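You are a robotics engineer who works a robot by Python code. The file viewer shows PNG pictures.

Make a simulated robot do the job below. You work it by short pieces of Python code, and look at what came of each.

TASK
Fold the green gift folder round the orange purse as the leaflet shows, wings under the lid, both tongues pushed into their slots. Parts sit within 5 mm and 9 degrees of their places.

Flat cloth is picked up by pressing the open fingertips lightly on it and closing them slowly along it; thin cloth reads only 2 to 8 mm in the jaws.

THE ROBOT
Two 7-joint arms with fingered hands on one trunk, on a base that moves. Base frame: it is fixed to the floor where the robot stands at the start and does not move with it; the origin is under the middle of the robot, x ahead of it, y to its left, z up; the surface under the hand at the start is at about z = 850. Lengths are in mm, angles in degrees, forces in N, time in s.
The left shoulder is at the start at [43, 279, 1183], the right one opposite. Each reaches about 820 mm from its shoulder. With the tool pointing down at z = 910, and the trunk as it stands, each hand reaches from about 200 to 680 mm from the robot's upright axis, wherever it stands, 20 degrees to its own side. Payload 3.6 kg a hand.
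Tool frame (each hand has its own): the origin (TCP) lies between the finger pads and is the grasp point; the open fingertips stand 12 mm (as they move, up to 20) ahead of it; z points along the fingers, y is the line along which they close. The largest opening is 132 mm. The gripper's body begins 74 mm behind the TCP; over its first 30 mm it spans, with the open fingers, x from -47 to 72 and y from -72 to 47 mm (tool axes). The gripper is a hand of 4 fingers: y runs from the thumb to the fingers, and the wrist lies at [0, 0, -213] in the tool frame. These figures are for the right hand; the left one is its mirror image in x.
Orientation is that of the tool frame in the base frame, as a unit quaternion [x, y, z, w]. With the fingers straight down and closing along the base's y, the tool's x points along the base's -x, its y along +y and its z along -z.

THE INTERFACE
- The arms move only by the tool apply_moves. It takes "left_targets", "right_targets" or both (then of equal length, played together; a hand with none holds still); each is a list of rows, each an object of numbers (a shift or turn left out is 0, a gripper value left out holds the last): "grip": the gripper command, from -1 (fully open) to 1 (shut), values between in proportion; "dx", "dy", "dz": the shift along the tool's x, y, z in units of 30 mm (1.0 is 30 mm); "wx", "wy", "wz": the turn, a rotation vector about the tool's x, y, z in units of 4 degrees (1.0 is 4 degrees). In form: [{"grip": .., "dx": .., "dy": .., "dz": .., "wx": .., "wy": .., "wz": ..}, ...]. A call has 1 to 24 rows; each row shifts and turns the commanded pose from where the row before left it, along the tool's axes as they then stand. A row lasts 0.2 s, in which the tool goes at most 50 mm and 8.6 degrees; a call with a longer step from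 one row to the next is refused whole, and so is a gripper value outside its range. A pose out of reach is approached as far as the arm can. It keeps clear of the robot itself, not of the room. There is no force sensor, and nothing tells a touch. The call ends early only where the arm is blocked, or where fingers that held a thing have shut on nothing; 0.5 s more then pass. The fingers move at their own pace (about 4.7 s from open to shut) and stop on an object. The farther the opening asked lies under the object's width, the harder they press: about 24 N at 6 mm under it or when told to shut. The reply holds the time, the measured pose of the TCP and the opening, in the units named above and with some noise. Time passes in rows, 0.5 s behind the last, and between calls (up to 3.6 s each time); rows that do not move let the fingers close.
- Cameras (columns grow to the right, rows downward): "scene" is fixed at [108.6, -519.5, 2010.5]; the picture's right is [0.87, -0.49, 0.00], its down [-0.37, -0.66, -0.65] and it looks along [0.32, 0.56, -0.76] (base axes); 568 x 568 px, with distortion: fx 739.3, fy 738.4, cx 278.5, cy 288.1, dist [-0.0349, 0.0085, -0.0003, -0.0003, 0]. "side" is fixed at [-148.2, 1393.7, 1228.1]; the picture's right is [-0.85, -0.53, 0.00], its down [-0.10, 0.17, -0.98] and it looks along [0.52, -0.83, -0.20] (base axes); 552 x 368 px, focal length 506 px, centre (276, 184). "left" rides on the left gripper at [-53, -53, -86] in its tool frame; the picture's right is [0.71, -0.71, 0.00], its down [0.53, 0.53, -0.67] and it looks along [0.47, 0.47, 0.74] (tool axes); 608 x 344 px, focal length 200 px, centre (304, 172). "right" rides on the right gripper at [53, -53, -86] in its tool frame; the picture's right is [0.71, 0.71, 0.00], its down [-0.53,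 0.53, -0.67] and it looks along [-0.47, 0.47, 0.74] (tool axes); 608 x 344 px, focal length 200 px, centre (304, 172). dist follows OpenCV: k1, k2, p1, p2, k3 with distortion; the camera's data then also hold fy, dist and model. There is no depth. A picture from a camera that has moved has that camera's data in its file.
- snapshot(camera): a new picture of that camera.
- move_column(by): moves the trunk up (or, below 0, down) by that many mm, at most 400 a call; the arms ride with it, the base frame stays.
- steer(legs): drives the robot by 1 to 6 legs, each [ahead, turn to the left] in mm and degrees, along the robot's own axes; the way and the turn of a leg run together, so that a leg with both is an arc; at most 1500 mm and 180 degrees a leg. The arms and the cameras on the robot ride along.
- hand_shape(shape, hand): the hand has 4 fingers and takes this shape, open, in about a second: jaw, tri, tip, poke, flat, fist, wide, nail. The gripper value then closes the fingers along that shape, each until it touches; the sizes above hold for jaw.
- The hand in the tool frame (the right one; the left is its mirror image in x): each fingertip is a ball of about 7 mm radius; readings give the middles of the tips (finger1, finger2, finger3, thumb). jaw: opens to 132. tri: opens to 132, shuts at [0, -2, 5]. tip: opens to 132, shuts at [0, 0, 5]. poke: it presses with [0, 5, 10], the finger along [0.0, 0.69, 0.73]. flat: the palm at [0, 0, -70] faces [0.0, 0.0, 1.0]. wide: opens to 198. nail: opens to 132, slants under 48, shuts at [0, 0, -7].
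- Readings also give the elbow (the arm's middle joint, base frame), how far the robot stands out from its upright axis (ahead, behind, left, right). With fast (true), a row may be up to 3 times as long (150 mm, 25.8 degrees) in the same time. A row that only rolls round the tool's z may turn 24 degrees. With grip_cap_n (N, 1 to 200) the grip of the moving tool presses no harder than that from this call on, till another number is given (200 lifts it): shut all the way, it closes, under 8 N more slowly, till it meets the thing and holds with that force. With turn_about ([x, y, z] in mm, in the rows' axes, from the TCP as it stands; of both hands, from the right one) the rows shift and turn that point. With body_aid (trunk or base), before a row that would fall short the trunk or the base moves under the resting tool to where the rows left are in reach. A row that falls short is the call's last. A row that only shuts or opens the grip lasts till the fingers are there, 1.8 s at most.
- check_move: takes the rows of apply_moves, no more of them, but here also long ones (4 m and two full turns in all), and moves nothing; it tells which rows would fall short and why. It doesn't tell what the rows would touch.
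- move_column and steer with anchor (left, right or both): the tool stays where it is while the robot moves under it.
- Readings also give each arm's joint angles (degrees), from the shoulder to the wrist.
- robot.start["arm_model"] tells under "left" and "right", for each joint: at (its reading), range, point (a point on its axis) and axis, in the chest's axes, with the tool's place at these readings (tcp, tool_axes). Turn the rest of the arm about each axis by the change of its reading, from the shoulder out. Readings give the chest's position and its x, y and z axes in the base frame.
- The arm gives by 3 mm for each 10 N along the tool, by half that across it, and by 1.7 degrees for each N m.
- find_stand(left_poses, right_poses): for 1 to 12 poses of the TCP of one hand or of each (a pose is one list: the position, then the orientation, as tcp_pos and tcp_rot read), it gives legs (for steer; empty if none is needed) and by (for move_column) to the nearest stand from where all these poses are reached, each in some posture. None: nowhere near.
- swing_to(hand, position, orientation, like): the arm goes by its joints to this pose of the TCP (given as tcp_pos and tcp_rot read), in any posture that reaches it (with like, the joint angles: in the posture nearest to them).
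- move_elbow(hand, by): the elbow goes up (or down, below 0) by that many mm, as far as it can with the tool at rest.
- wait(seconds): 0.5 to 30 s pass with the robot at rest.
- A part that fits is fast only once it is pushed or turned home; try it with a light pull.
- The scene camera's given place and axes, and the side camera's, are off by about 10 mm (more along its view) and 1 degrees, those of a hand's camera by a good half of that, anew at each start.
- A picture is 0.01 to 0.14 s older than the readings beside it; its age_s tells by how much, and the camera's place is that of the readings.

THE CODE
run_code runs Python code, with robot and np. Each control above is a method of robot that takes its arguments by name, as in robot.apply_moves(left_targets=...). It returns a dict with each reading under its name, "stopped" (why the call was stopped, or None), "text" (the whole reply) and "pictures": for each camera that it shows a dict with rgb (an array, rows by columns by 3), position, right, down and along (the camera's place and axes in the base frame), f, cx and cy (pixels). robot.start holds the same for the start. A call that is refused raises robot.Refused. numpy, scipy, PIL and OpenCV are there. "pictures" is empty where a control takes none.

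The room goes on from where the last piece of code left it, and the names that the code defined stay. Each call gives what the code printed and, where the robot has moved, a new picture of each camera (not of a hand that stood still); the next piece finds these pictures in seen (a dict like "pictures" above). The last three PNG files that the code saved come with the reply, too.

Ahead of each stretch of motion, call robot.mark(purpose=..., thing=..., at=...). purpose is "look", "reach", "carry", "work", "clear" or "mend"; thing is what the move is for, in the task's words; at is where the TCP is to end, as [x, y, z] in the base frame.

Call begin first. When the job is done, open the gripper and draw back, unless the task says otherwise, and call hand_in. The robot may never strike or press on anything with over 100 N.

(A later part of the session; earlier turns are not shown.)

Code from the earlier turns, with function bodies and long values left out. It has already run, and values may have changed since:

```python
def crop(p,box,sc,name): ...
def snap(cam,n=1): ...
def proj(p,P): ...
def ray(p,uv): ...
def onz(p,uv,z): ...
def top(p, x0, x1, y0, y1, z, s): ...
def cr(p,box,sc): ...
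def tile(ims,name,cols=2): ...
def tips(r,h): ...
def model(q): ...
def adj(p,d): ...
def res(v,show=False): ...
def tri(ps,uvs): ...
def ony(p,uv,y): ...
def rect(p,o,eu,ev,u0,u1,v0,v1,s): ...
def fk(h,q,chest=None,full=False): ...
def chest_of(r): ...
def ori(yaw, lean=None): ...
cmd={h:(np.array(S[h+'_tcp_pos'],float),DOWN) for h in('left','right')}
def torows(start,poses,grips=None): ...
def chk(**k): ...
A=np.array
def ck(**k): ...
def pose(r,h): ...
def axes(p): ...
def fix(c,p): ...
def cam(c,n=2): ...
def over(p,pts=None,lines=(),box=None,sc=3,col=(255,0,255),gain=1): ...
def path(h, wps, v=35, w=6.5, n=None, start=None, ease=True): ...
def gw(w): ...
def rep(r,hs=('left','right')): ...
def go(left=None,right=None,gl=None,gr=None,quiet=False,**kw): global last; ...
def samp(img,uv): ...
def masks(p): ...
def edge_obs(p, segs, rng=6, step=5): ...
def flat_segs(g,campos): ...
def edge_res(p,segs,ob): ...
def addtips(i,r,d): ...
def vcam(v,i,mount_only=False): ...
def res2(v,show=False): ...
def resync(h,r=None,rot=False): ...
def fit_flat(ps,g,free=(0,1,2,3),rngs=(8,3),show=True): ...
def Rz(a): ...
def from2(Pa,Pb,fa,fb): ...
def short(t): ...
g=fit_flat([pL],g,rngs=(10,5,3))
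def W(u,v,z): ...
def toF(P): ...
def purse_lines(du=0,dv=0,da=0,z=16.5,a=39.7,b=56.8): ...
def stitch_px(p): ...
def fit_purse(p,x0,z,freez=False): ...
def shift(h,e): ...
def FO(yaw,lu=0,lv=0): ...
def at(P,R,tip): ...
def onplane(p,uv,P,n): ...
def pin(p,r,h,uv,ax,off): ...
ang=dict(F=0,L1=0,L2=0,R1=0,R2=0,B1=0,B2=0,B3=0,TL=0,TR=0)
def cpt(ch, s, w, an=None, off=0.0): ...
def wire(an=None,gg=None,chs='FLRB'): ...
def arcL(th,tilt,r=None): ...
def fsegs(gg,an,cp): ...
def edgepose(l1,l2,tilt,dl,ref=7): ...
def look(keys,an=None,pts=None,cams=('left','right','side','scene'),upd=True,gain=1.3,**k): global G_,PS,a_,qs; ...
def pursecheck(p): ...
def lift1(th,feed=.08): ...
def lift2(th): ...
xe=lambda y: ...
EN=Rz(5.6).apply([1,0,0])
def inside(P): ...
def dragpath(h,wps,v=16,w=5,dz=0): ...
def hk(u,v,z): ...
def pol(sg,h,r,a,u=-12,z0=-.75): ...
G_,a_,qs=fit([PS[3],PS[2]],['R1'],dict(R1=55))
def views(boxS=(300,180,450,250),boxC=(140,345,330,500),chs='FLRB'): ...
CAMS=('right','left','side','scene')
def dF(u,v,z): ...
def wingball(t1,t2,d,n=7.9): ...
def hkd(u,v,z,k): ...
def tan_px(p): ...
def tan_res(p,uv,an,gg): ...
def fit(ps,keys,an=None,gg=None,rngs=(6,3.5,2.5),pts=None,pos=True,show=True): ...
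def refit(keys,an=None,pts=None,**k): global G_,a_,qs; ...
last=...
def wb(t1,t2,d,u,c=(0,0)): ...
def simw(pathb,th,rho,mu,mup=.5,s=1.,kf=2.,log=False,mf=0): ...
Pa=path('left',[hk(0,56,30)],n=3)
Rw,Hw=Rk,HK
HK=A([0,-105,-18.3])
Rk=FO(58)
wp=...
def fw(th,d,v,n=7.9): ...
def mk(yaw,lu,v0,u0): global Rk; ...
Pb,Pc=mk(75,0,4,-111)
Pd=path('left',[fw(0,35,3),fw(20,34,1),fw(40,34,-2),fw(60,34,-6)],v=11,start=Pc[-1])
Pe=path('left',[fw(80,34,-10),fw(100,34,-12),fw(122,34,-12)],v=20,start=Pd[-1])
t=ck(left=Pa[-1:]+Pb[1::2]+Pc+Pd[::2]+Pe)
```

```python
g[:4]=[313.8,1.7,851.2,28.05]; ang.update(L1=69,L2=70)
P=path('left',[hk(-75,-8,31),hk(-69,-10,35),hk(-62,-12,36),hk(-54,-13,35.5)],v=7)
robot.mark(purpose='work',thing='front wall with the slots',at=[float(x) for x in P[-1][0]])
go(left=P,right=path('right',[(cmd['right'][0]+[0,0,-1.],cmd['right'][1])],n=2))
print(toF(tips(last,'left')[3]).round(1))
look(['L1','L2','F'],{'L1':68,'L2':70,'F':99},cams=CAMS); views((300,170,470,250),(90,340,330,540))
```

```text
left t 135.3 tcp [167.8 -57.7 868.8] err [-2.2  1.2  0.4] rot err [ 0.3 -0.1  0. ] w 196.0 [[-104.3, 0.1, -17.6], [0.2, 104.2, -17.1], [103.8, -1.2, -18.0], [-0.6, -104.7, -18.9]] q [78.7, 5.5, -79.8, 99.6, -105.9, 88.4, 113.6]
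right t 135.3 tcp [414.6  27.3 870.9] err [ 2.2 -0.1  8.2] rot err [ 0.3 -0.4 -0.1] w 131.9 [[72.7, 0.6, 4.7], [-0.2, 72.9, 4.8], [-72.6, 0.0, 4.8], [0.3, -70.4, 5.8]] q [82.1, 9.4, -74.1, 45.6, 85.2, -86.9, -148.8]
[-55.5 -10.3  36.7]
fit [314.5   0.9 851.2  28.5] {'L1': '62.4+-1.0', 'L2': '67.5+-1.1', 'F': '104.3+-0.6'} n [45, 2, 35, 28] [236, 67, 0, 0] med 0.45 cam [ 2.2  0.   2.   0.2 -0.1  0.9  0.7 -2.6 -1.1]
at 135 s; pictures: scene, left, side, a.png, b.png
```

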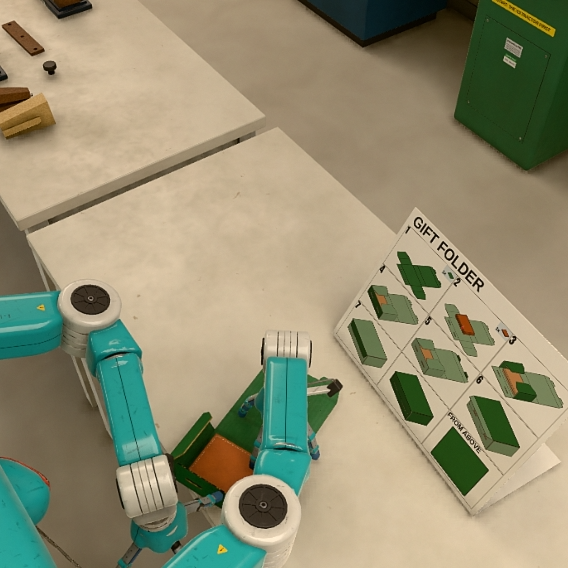

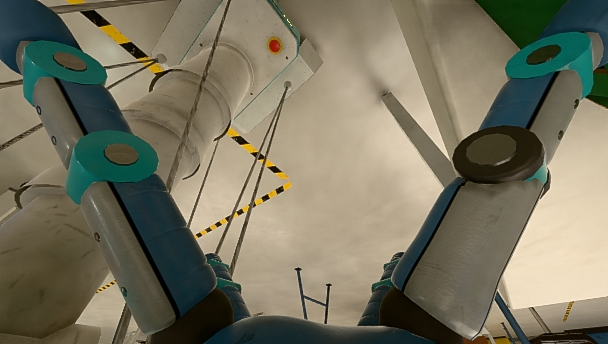

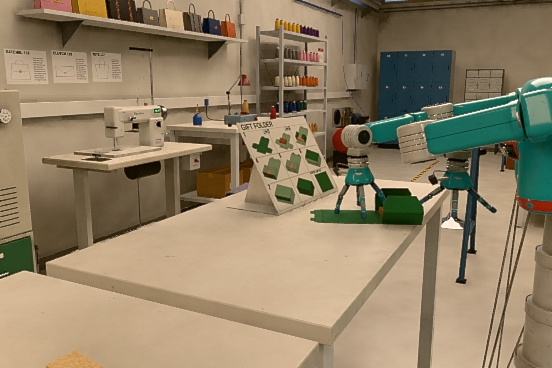

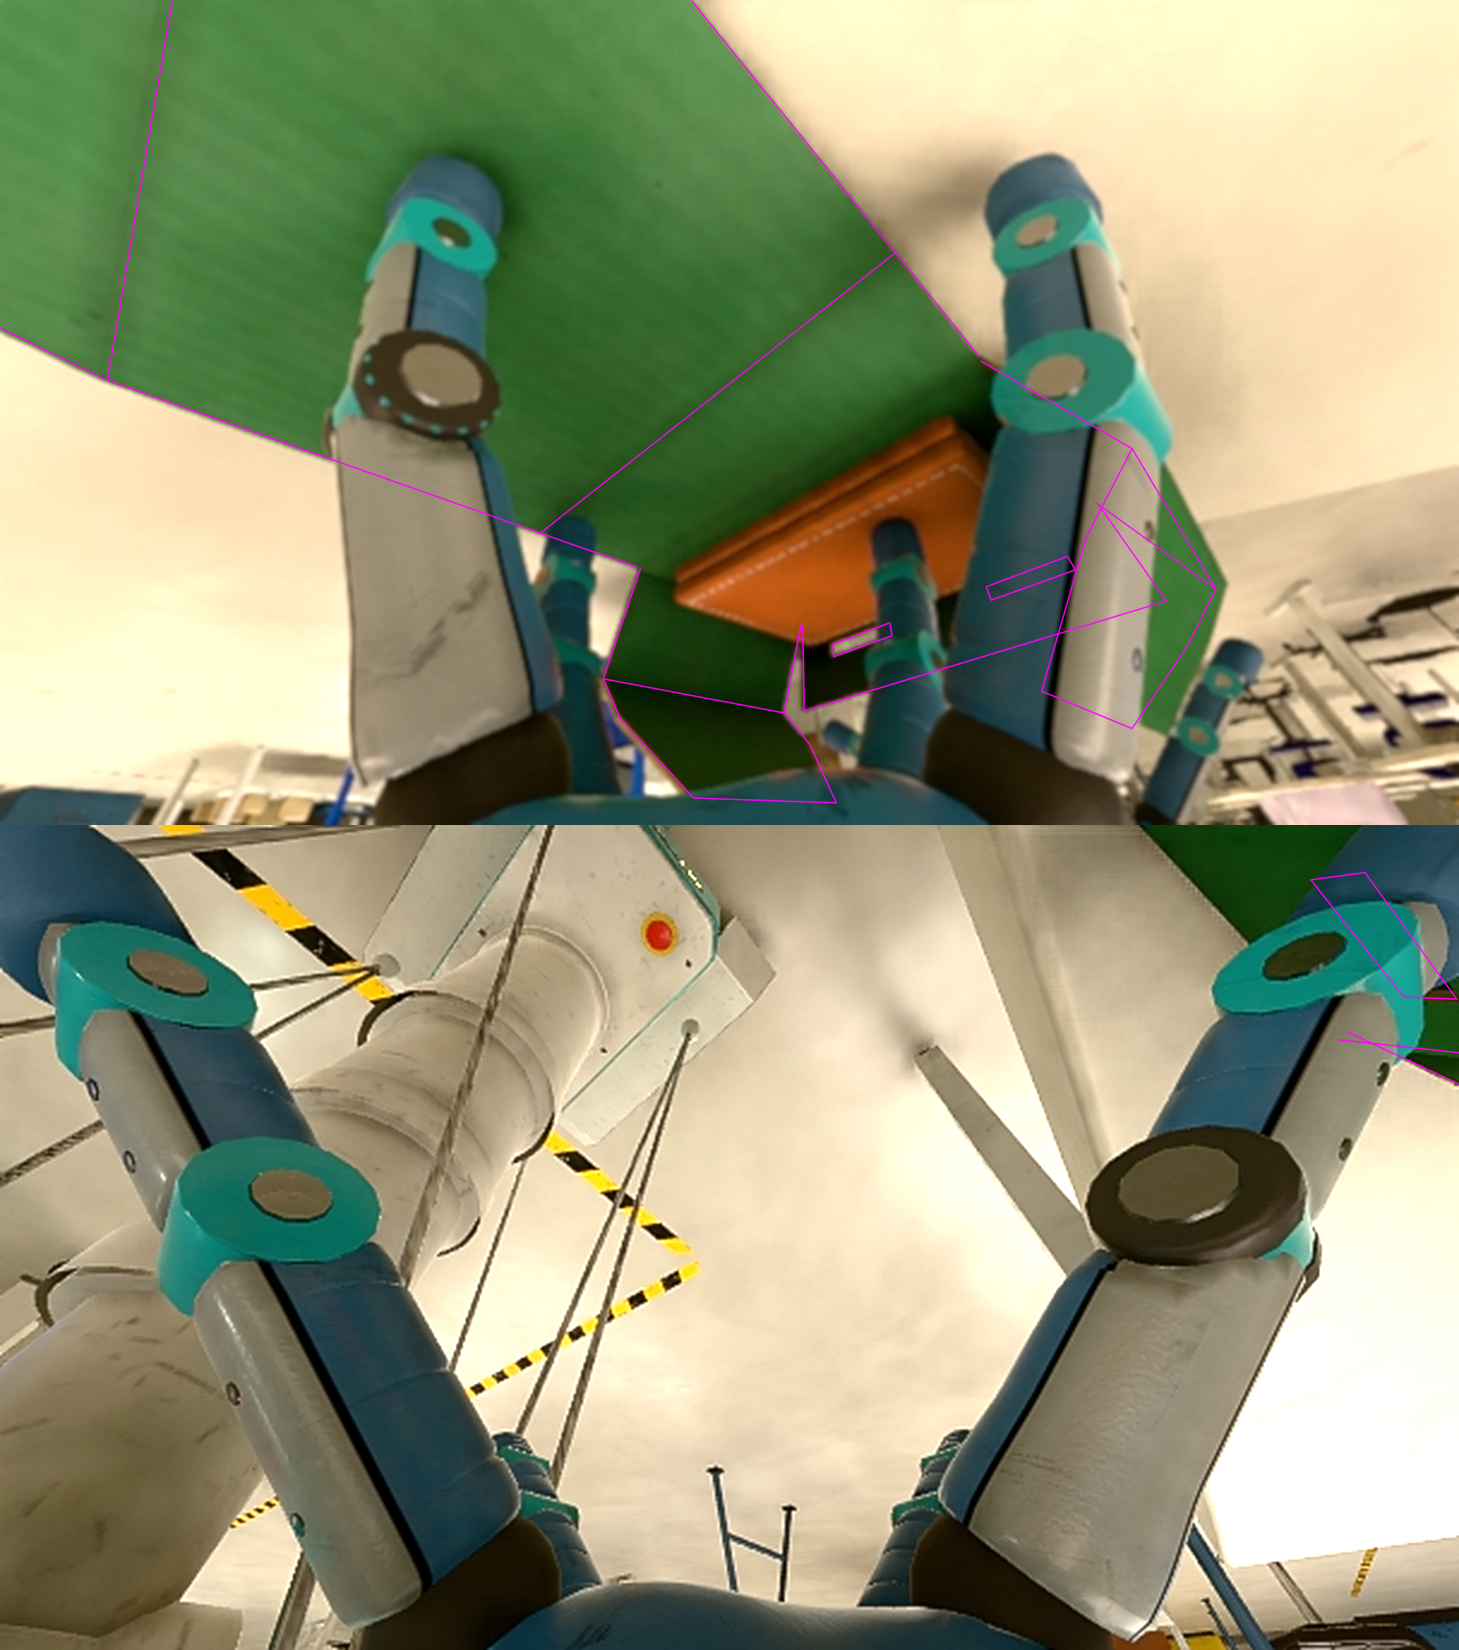

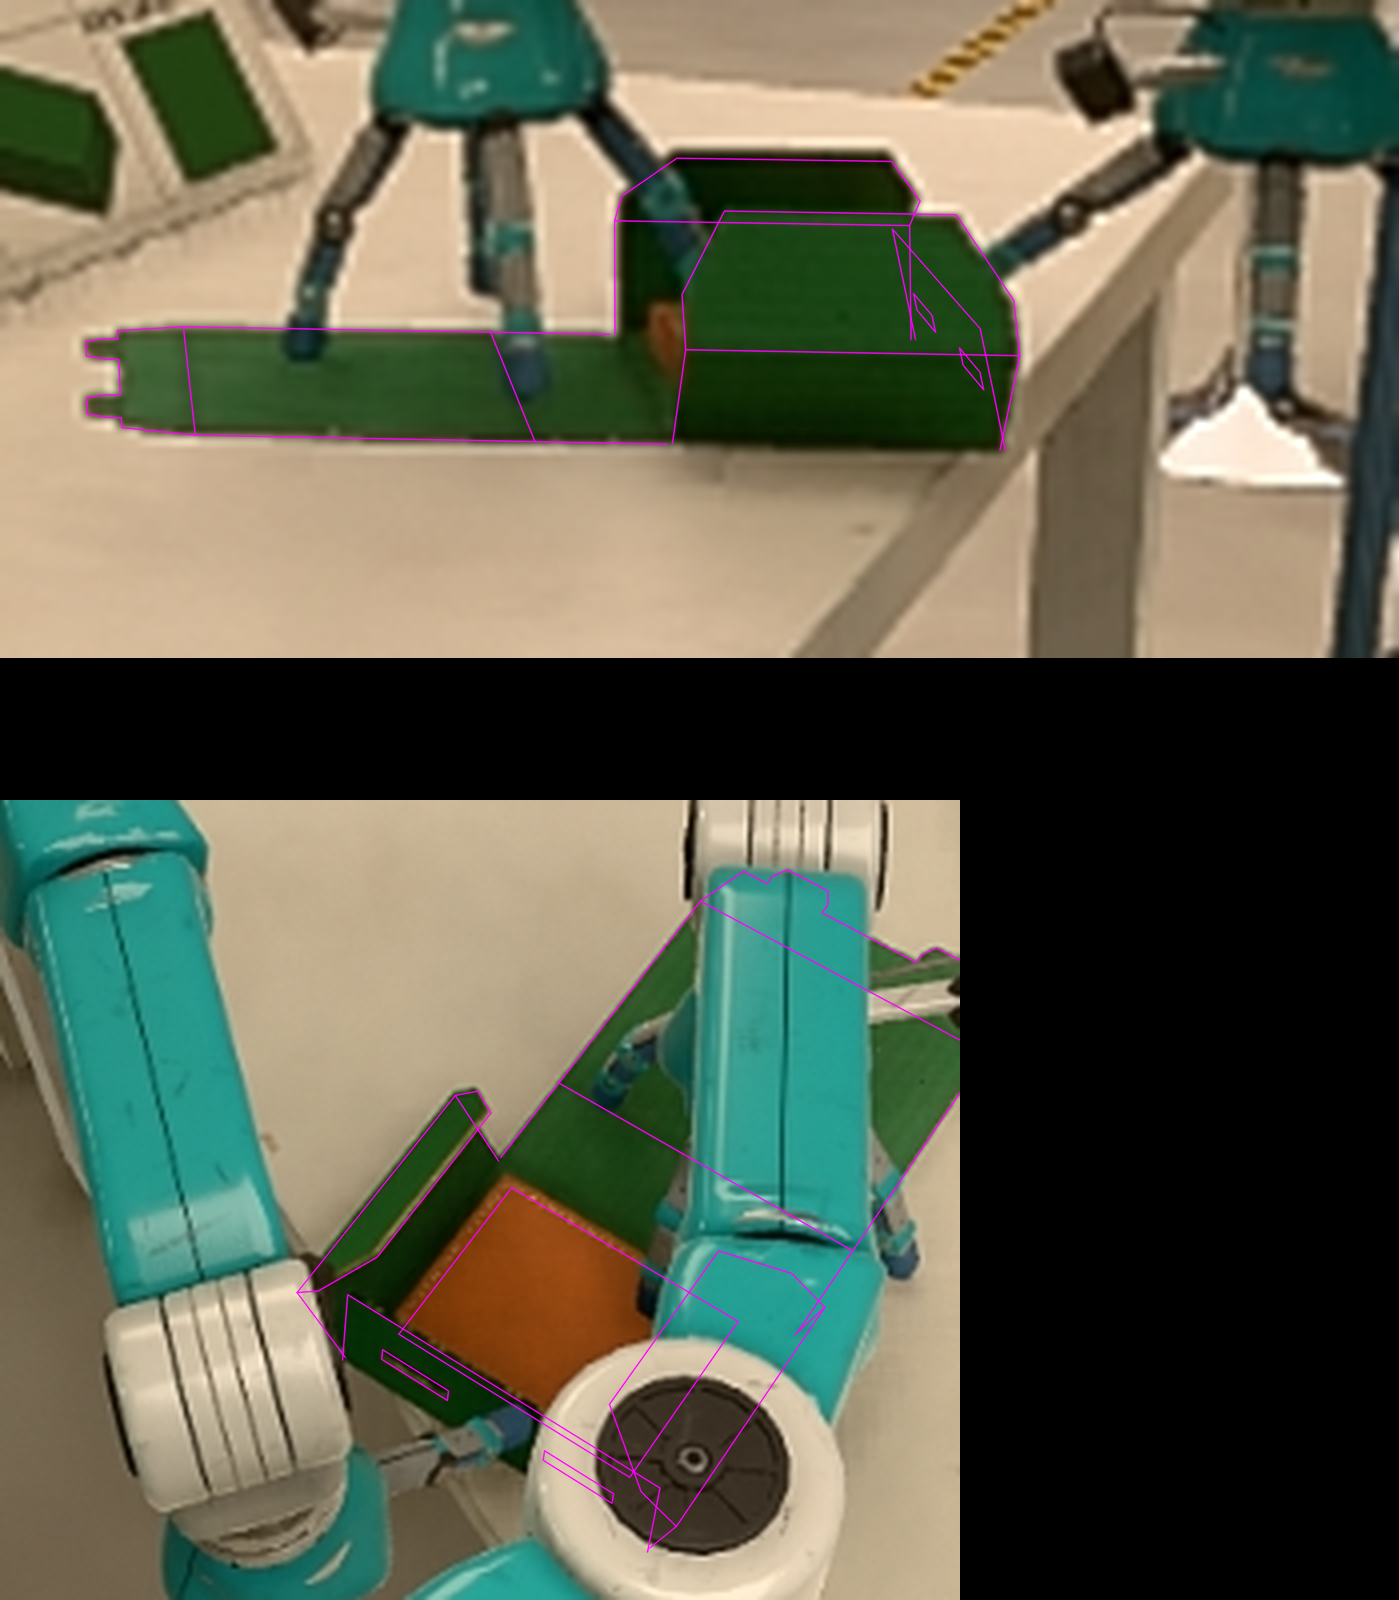

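```python
g[:4]=[314.3,1.2,851.2,28.3]
P=path('left',[hk(-45.5,-13,33)],n=3); P+=P[-1:]*3
P2=path('left',[fw(95,34,-11),fw(72,34,-6),hk(-95,8,34),hk(-86,60,38)],v=14,start=P[-1])
t=ck(left=P+P2); print(t,P2[-1][0])
assert t.startswith('every')
robot.mark(purpose='work',thing='front wall with the slots',at=[float(x) for x in P[-1][0]])
go(left=P); print(toF(tips(last,'left')[3]).round(1))
look(['L1','R1','F'],{'L1':58,'R1':60,'F':117},cams=CAMS,upd=False)
robot.mark(purpose='clear',thing='front wall with the slots',at=[float(x) for x in P2[-1][0]])
go(left=P2)
look(['L1','L2','R1','R2','F'],{'L1':68,'L2':69,'R1':70,'F':60},cams=CAMS); views((300,170,470,250),(90,340,330,540))
for i in (0,3):
    try: pursecheck(qs[i])
    except Exception as e: print(e)
```

```text
every row is in reach [107.84544942 -10.45207779 870.9       ]
left t 137.1 tcp [175.3 -54.6 867. ] err [-2.8  0.9  1.1] rot err [ 0.3 -0.7 -0.2] w 196.0 [[-104.3, 0.1, -17.6], [0.2, 104.2, -17.1], [103.8, -1.2, -18.0], [-0.6, -104.7, -18.9]] q [78.7, 6.0, -80.0, 99.3, -106.3, 88.0, 112.7]
[-48.  -10.6  36.1]
fit [317.1   3.4 851.3  28.4] {'L1': '60.7+-0.4', 'R1': '56.6+-0.2', 'F': '109.4+-1.8'} n [51, 3, 36, 27] [223, 54, 0, 0] med 0.45 cam [ 1.3  1.1  0.1 -0.5 -0.2  1.  -0.4 -1.9 -0.9]
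left t 139.6 tcp [107.6  -8.1 869.5] err [-0.2  2.4 -1.4] rot err [ 0.2 -0.1  0. ] w 196.0 [[-104.3, 0.1, -17.6], [0.2, 104.2, -17.1], [103.8, -1.2, -18.0], [-0.1, -103.4, -16.3]] q [75.9, 11.8, -82.4, 118.5, -108.5, 90.5, 125.8]
fit [317.4   3.3 851.1  28.5] {'L1': '59.9+-1.2', 'L2': '68.0+-1.3', 'R1': '61.9+-0.3', 'R2': '69.0+-0.4', 'F': '57.3+-1.3'} n [59, 0, 38, 27] [120, 0, 0, 0] med 0.4 cam [-0.  -0.  -0.  -0.4 -0.1  0.7 -0.4 -1.9 -1. ]
purse [316.29   4.9   28.14] 48 0.3
purse offset [-0.2  1.9] -0.4
purse [314.55   5.29  28.45] 44 0.34
purse offset [-1.5  3.1] -0.0
at 140 s; pictures: scene, left, side, a.png, b.png
```

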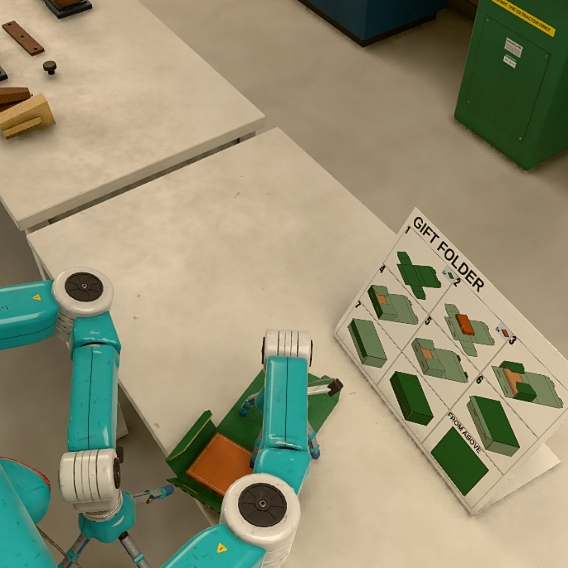

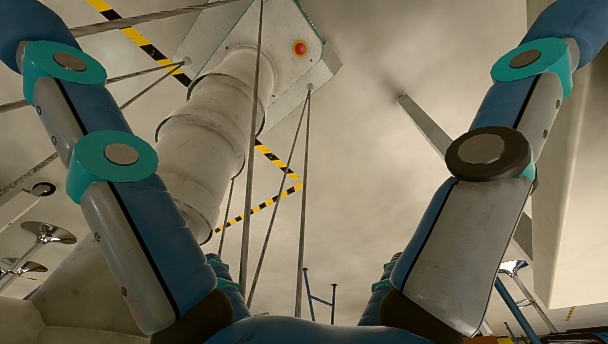

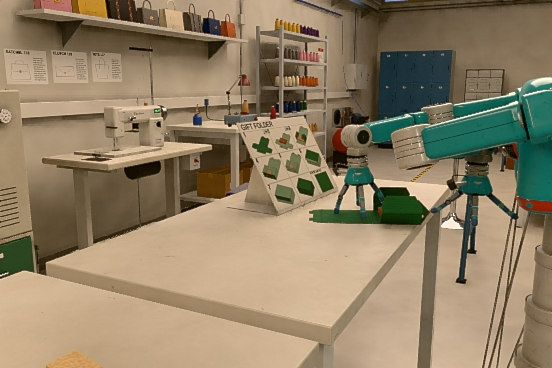

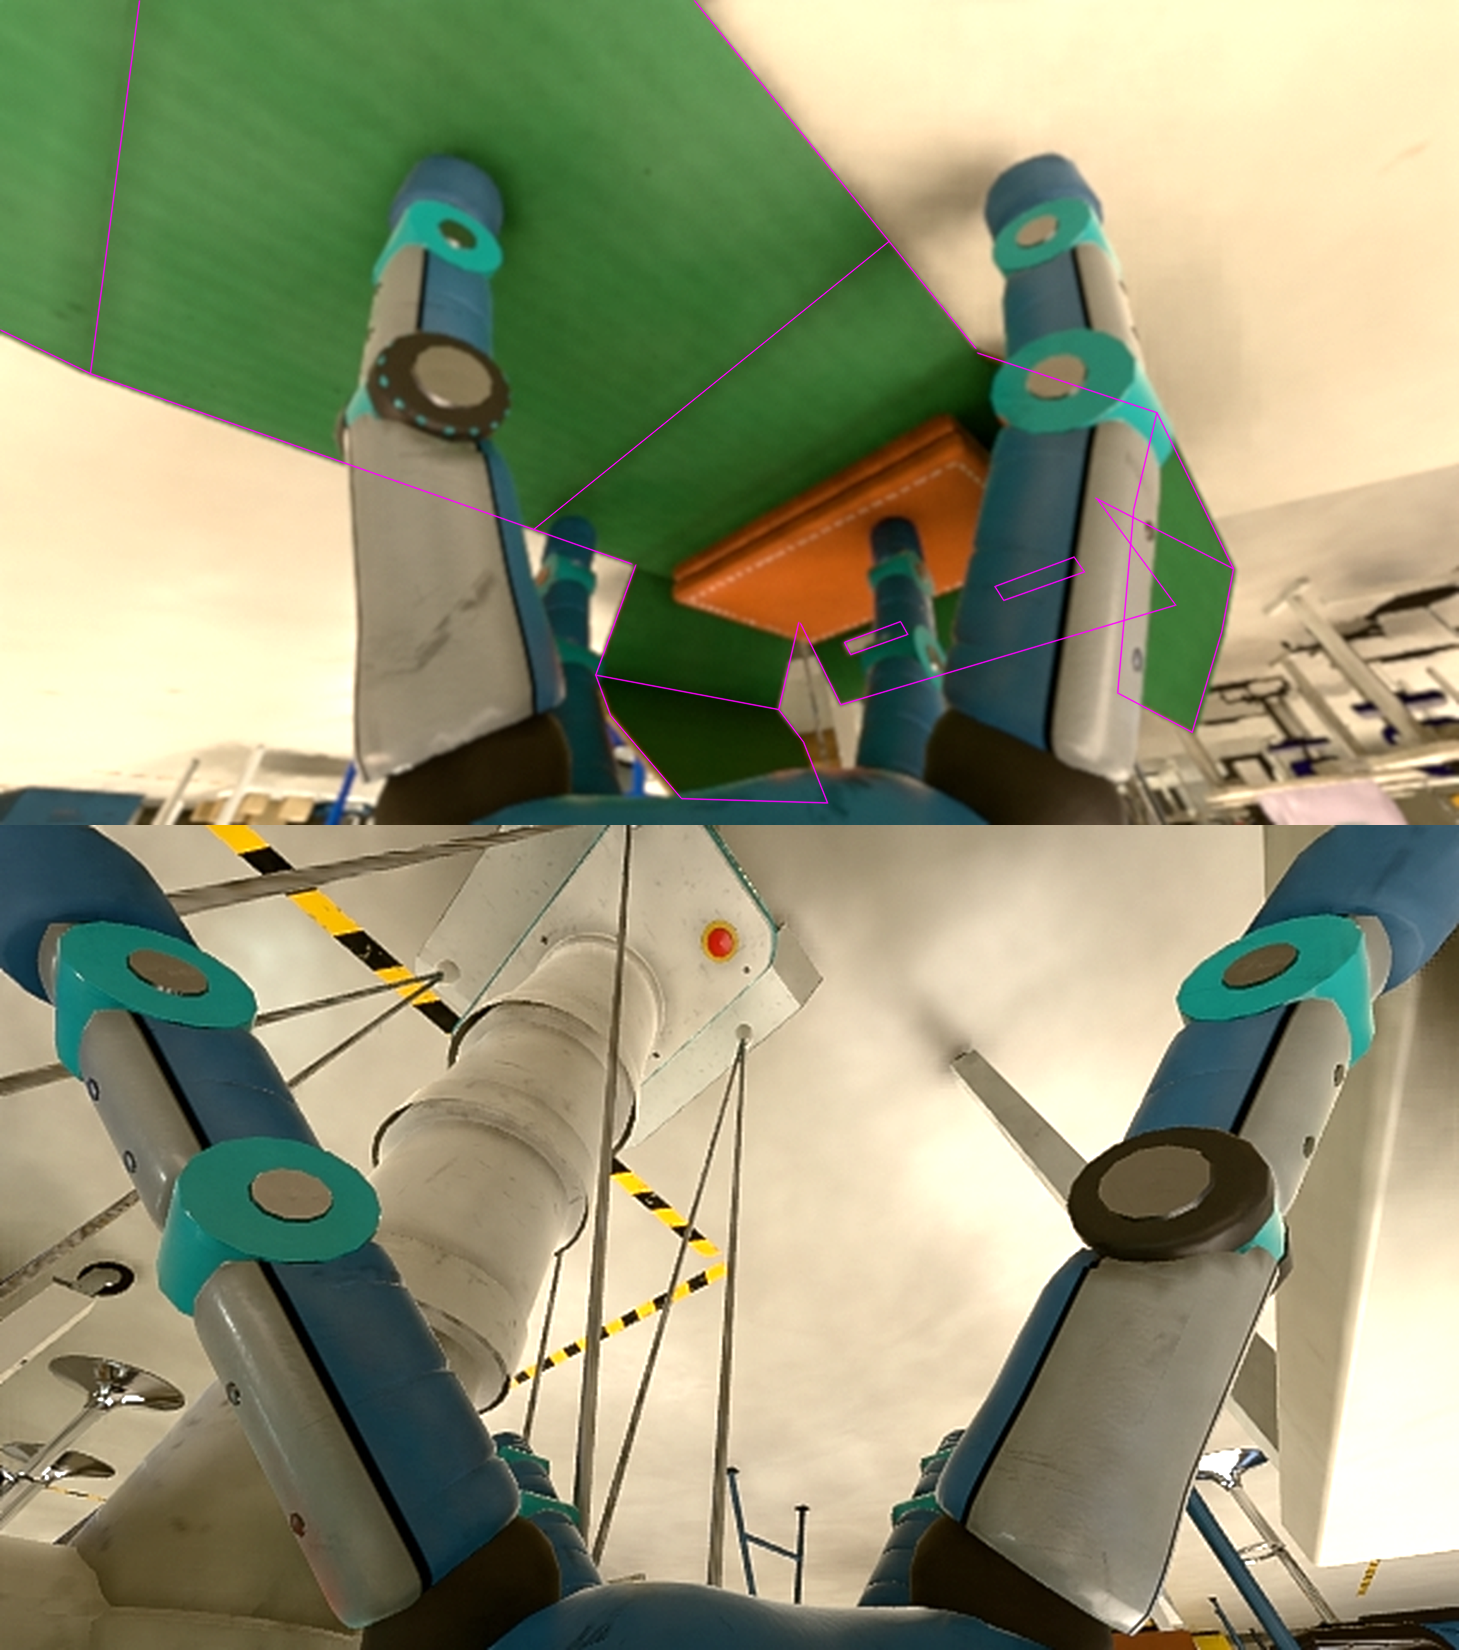

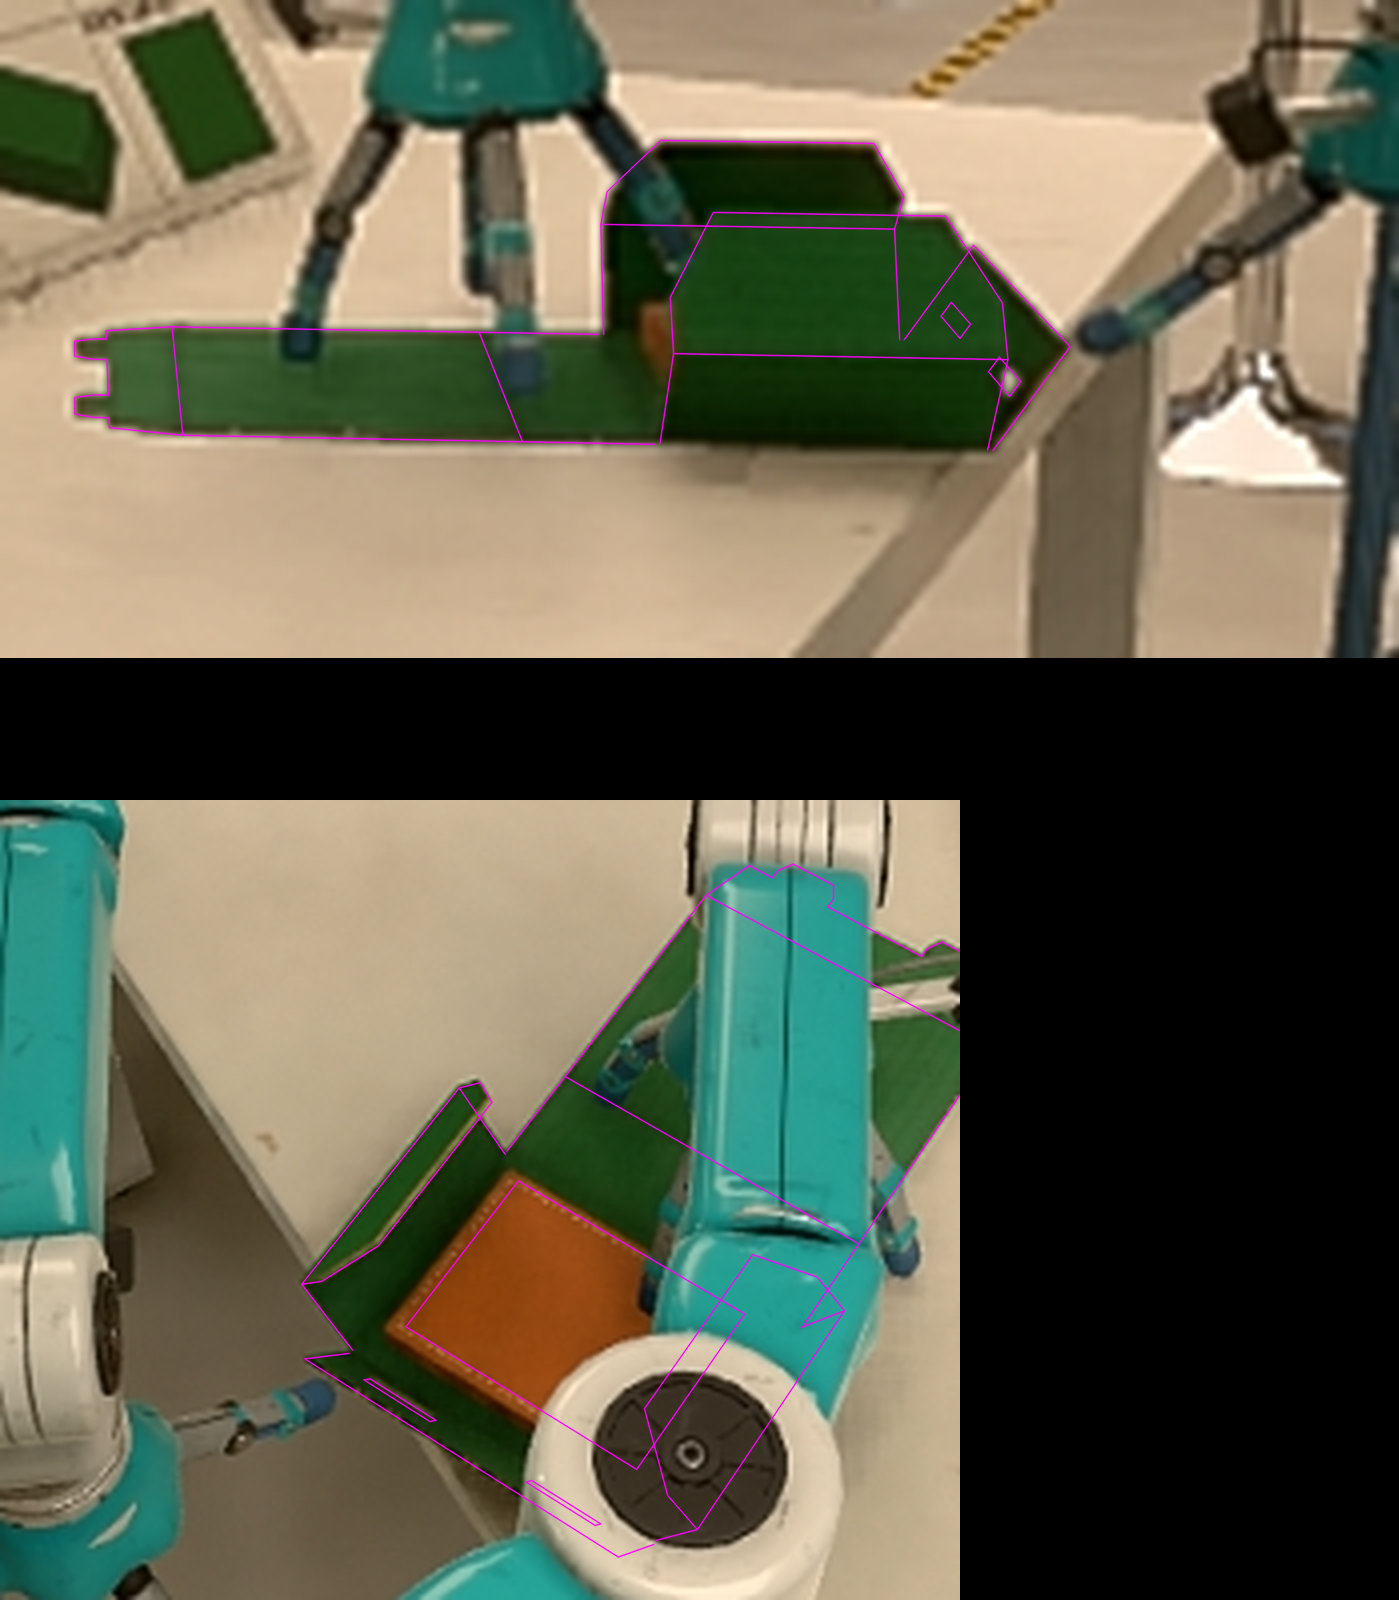

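```python
g[2]=851.2
p0,R0=cmd['right']; Rd=FO(-75); e=A([-2,-.7,0])
print(toF(p0))
wp=[(p0+[4,2,18],FO(84,lu=5)),(W(135,-8,32),FO(50,lu=2)),(W(151,0,30)+e,FO(0)),(W(152,0,22)+e,FO(-66)),(W(152,0,15)+e,Rd),(W(152,0,8.3)+e,Rd)]
PR=path('right',wp,v=10,w=8.3,ease=False); print(len(PR)); t=ck(right=PR[:24]); print(t)
assert t.startswith('every')
robot.mark(purpose='reach',thing='lid of the gift folder',at=[float(x) for x in PR[-1][0]])
go(right=PR)
look(['F'],cams=CAMS); views((300,170,470,250),(90,340,330,540)); print(toF(tips(last,'right')).round(1)); pursecheck(qs[3])
```

```text
[ 95.0065125  -24.12169264  11.4696589 ]
22
right hand would fall short: row 7, 8, 9, 10, 11, 19, 20, 21, 22 (row 7: the arm would meet the robot's body; short by 2.0 mm and 4.0 degrees; the last pose is in reach with the trunk moved by -100.0 mm; with body_aid the robot looks for a place from which the rows are in reach)
Traceback (most recent call last):
  File "code84", line 6, in <module>
    assert t.startswith('every')
           ~~~~~~~~~~~~^^^^^^^^^
AssertionError
at 140 s; pictures: scene, side
```

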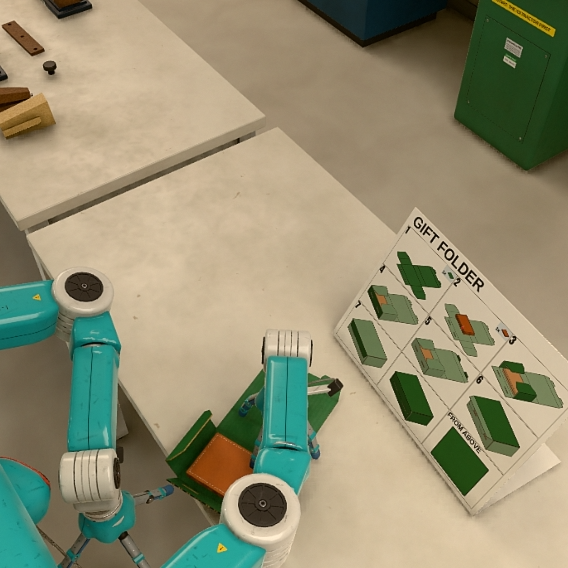

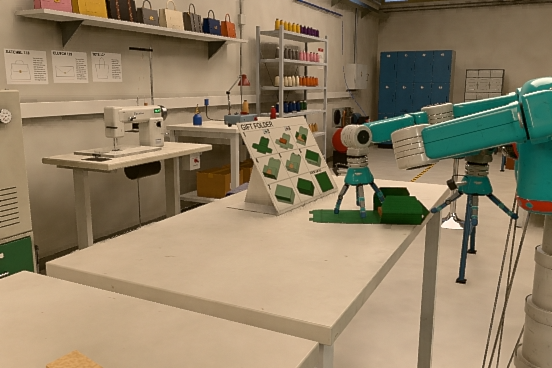

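```python
Rd=FO(-45)
wp=[(p0+[4,2,18],FO(84,lu=5)),(W(122,-8,33),FO(55,lu=2)),(W(129,0,31)+e,FO(20)),(W(129,0,22)+e,FO(-37)),(W(129,0,15)+e,Rd),(W(129,0,8.3)+e,Rd)]
PR=path('right',wp,v=10,w=8.3,ease=False); print(len(PR))
Pend=A([xe(60),60,859.5])+EN*102 if len(EN)==3 else A([xe(60)+EN[0]*102,60+EN[1]*102,859.5]); print(Pend)
T=[(PR[-1][0]*(1-k)+Pend*k,ori(g[3]-45+k*164)) for k in(.2,.4,.6,.8,1)]
t=ck(right=PR+T); print(t)
if t.startswith('every'):
    robot.mark(purpose='reach',thing='lid of the gift folder',at=[float(x) for x in PR[-1][0]])
    go(right=PR)
    look(['F'],cams=CAMS); views((300,170,470,250),(90,340,330,540)); print(toF(tips(last,'right')).round(1)); pursecheck(qs[3])
```

```text
19
[342.9471948   69.95345578 859.5       ]
every row is in reach
right t 143.8 tcp [429.9  66.1 863.9] err [1.2 2.  4.4] rot err [ 0.1 -0.2  0.2] w 130.6 [[72.7, 0.6, 4.7], [0.2, 72.7, 5.6], [-72.6, 0.0, 4.8], [-0.1, -73.2, 4.8]] q [82.8, 2.0, -71.2, 35.3, 79.3, -82.0, -17.3]
fit [317.6   6.  852.1  28.4] {'F': '59.2+-2.4'} n [50, 0, 40, 34] [12, 0, 0, 0] med 0.22 cam [ 0.   0.  -0.   1.1  0.2  1.3  0.3 -0.1  0.1]
[[ 76.2  51.    6.8]
 [178.4  51.2   6.4]
 [179.  -51.6   7.3]
 [ 76.  -52.6   6.8]]
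purse [314.63   7.94  28.41] 27 0.21
purse offset [-1.7  3.1] 0.0
at 144 s; pictures: scene, right, side, a.png, b.png
```

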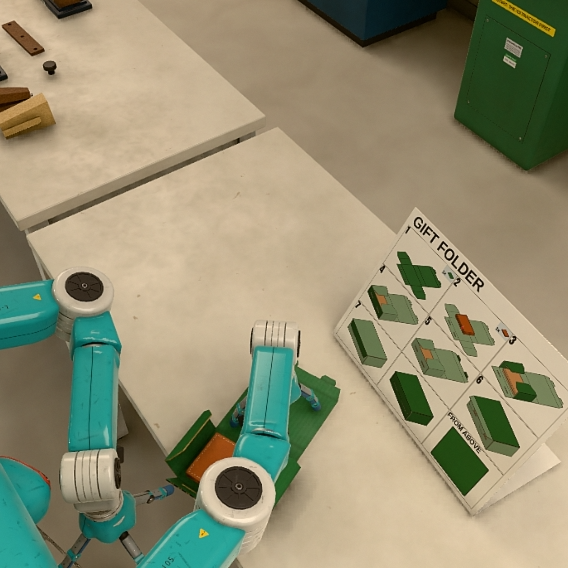

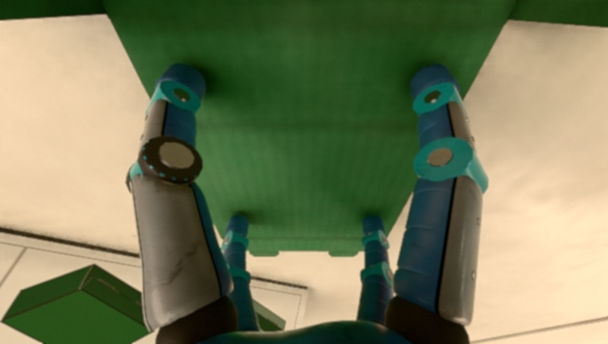

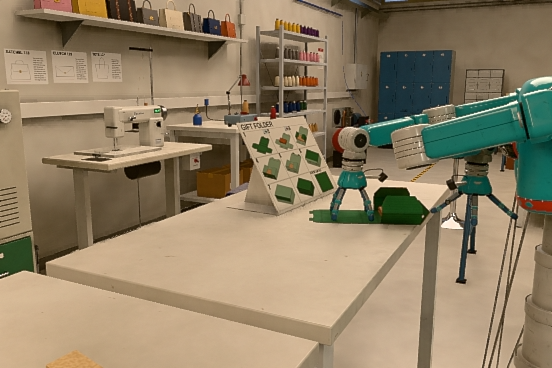

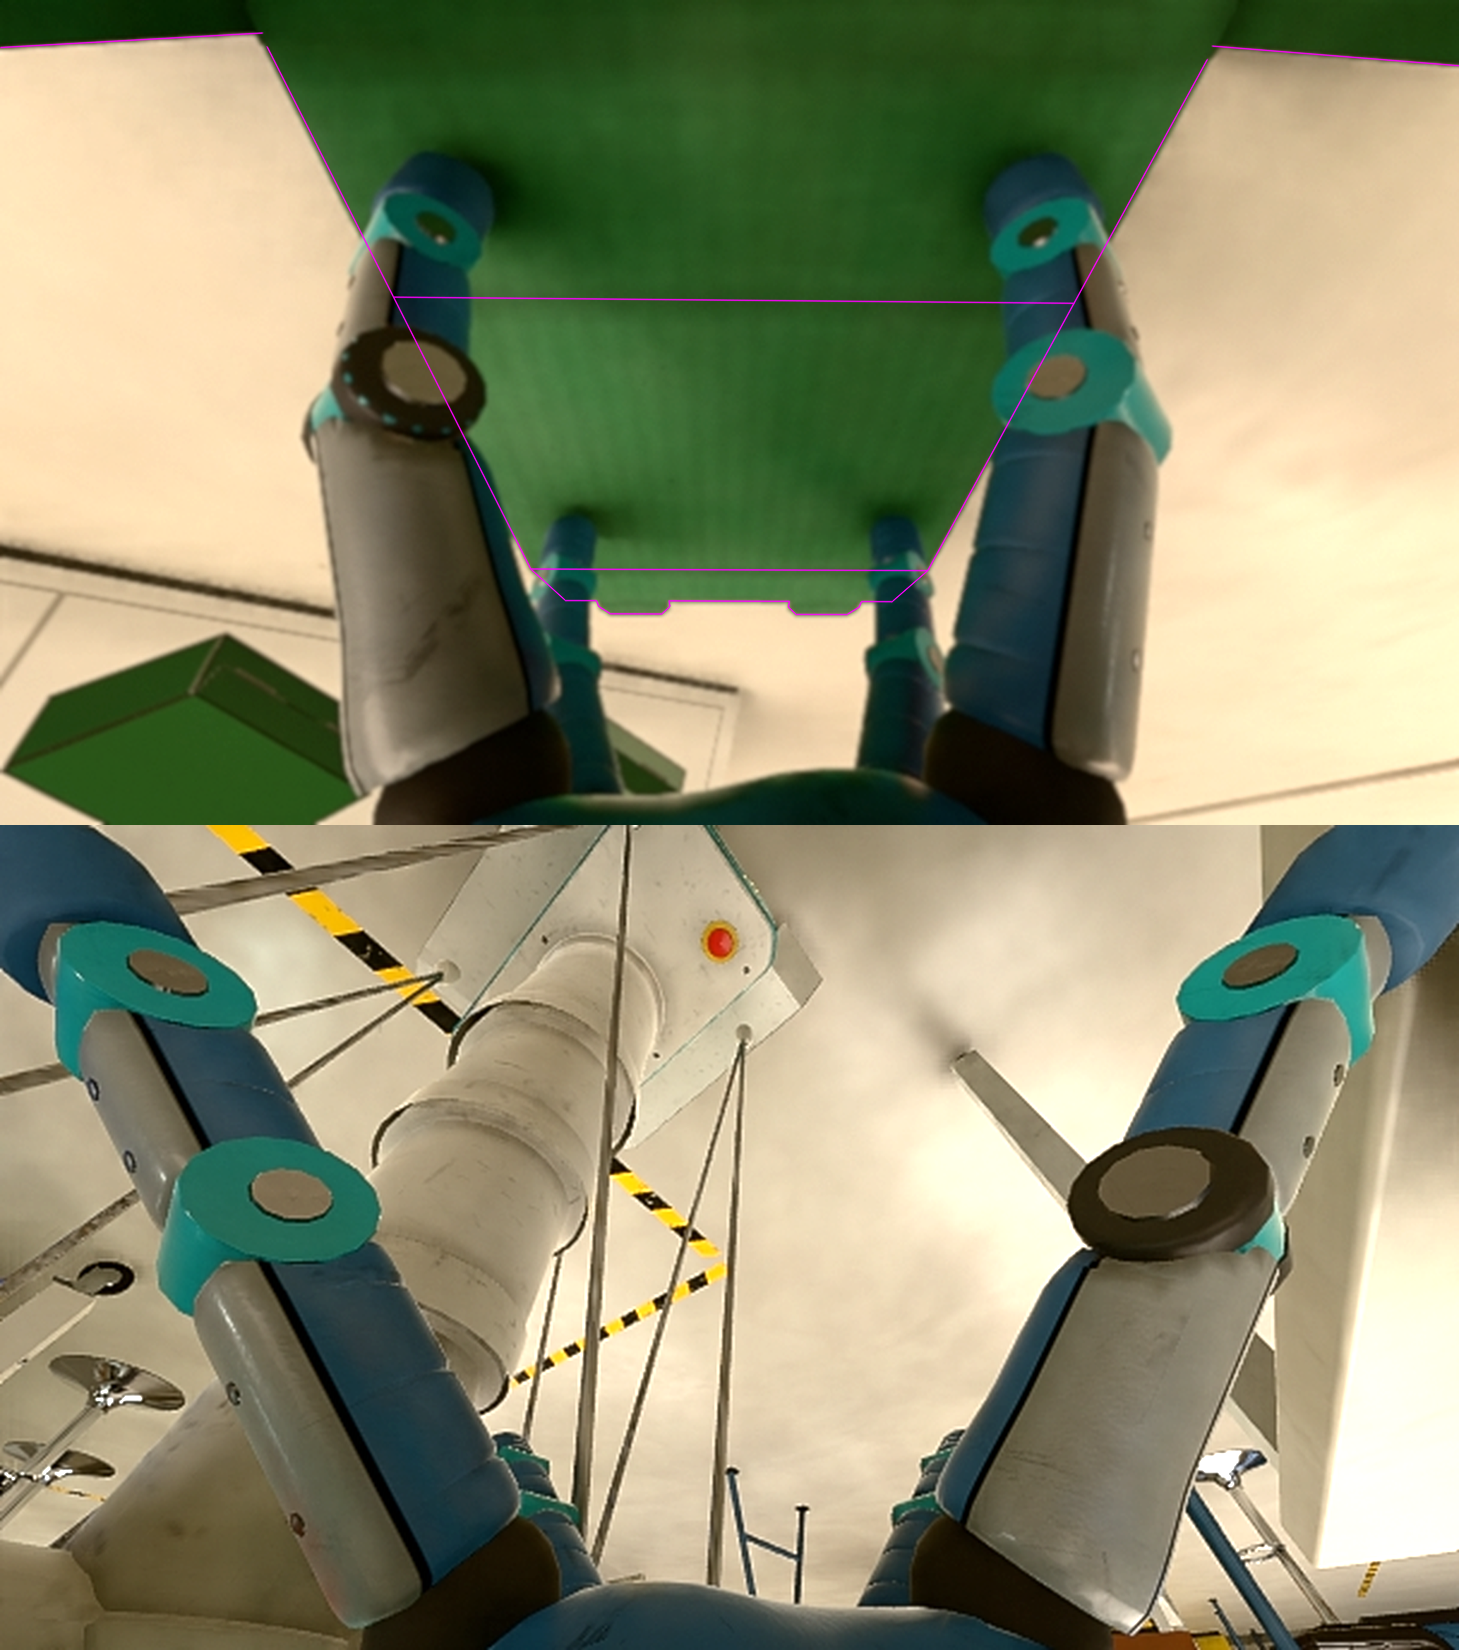

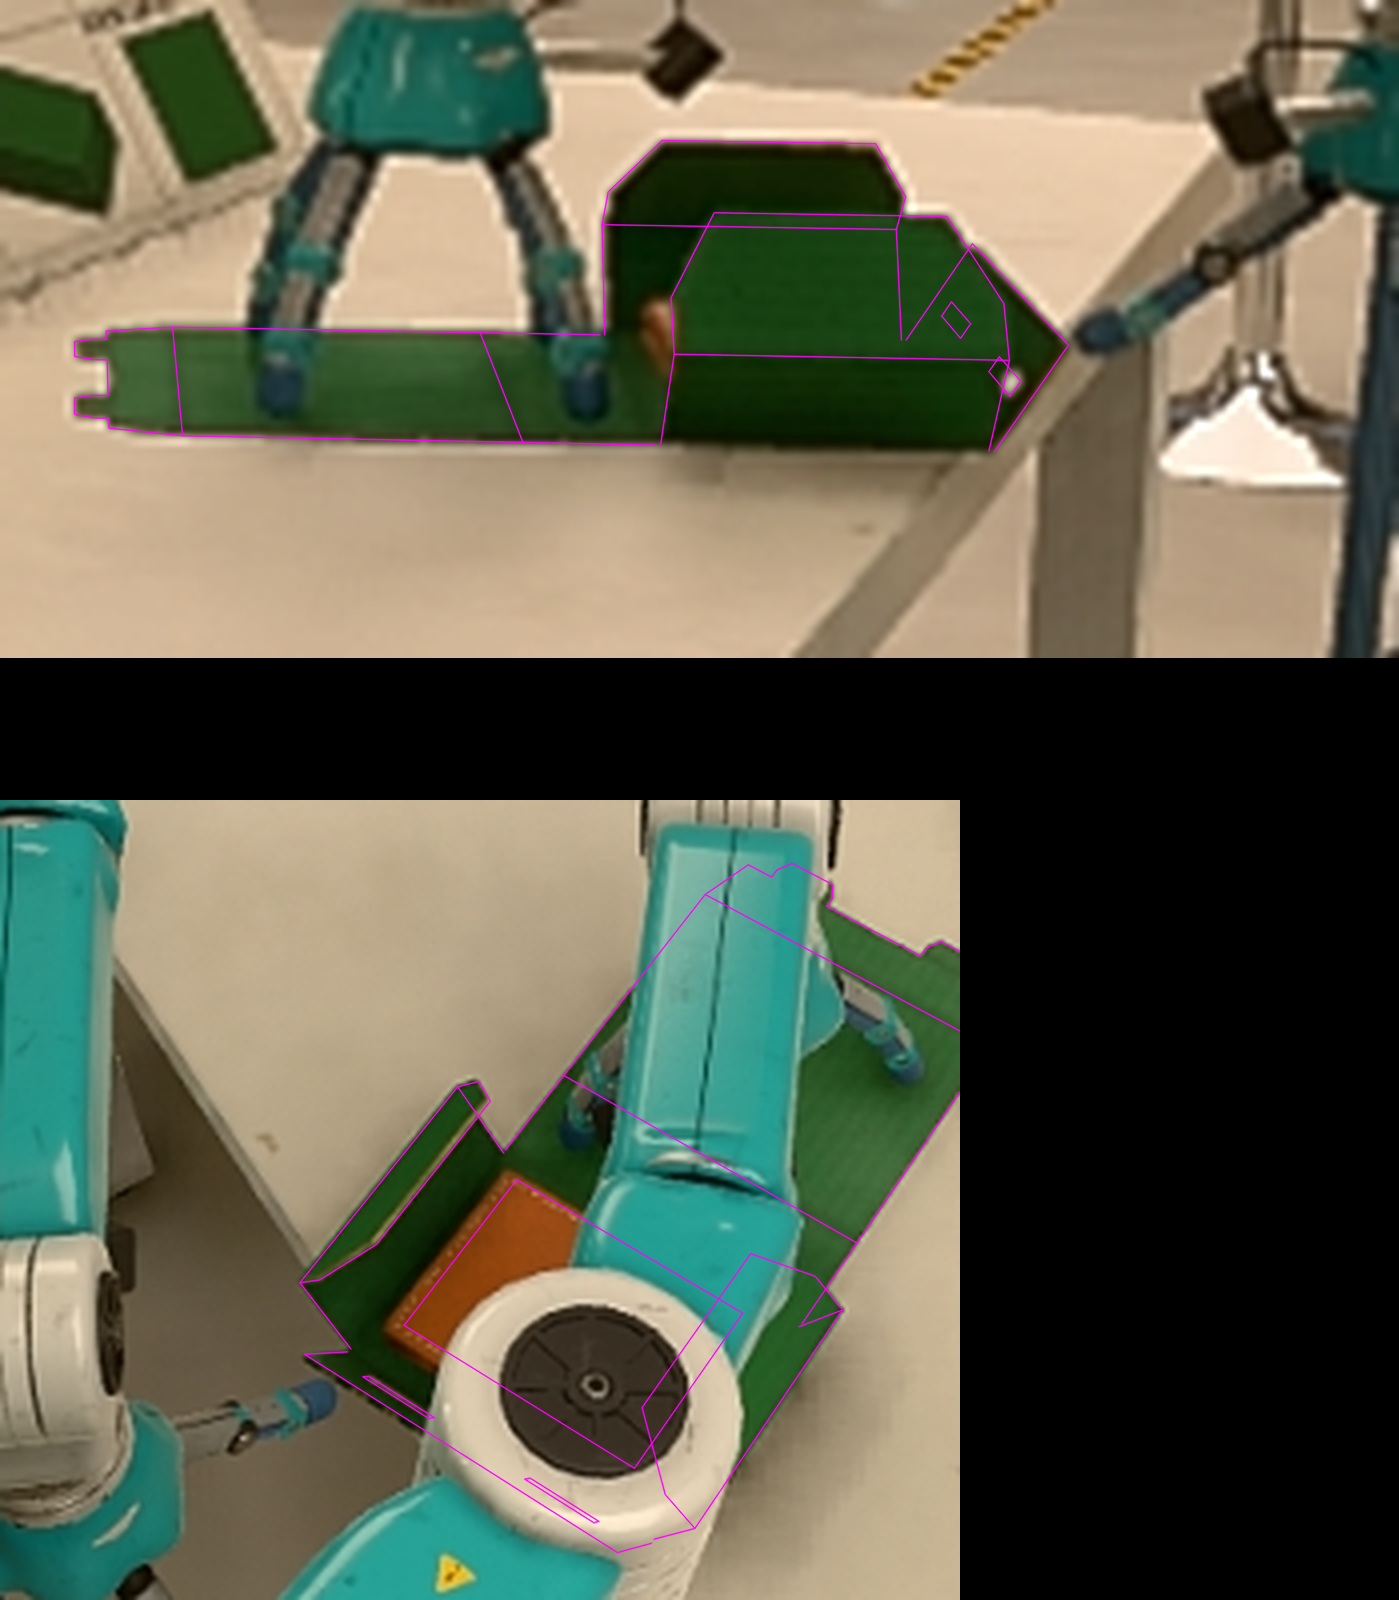

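```python
g[2]=851.2
p0,R0=cmd['right']; y0=28.5-45
Pe=A([352,66,859.8])
PR=[cmd['right']]*2+path('right',[(p0+[-2,-2,.3],ori(y0+35)),(p0*.45+Pe*.55,ori(y0+100)),(Pe,ori(y0+148))],v=16,w=6.8)
PL=path('left',[(A([106,-8,893.]),ori(103)),(A([105,45,895.]),ori(99)),(A([104,85,878.]),ori(95.6))],v=14)
t=ck(left=(PL+PL[-1:]*30)[:len(PR)][1::2],right=PR[1::2]); print(len(PR),t)
assert t.startswith('every')
robot.mark(purpose='carry',thing='gift folder: swing its tongues to the table edge',at=[float(x) for x in PR[-1][0]])
go(left=PL,right=PR)
g[3]=173; g[:2]=A(last['right_tcp_pos'][:2])-dF(127,0,0)[:2]
look(['F'],cams=CAMS,rngs=(16,8,4,2.5)); views((280,170,450,250),(110,330,350,530)); print(toF(tips(last,'right')).round(1)); pursecheck(qs[3]); print([round(inside(W(239,v,0)),1) for v in(40,-40)])
```

```text
30 every row is in reach
left t 150.8 tcp [104.7  85.5 877.8] err [ 0.7  0.5 -0.2] rot err [ 0.2 -0.2 -0.2] w 196.0 [[-104.3, 0.1, -17.6], [0.2, 104.2, -17.1], [103.8, -1.2, -18.0], [-0.1, -103.4, -16.3]] q [72.9, 29.9, -83.0, 134.2, -109.6, 89.5, 115.9]
right t 150.8 tcp [353.   67.1 862.6] err [1.  1.1 2.8] rot err [ 0.3 -0.1 -0.2] w 131.3 [[74.0, -0.1, 4.9], [-0.3, 71.3, 5.1], [-72.6, 0.0, 4.8], [-0.1, -73.2, 4.8]] q [81.8, 11.8, -78.9, 66.2, 82.3, -80.6, -143.2]
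fit [479.2  53.6 841.9 175.5] {'F': '59.2+-20.0'} n [0, 0, 5, 2] [127, 0, 0, 0] med 0.61 cam [ 0.  -0.  -0.  -0.  -0.   0.1 -0.1 -0.7 -0.4]
[[ 73.7  47.9  15.6]
 [176.8  47.4  15.2]
 [179.  -54.1  16.1]
 [ 75.9 -56.2  16.3]]
purse [488.54 -66.66 253.3 ] 36 4.53
purse offset [-18.8 119.1] 77.8
[np.float64(-6.3), np.float64(7.7)]
at 151 s; pictures: scene, right, left, side, a.png, b.png
```

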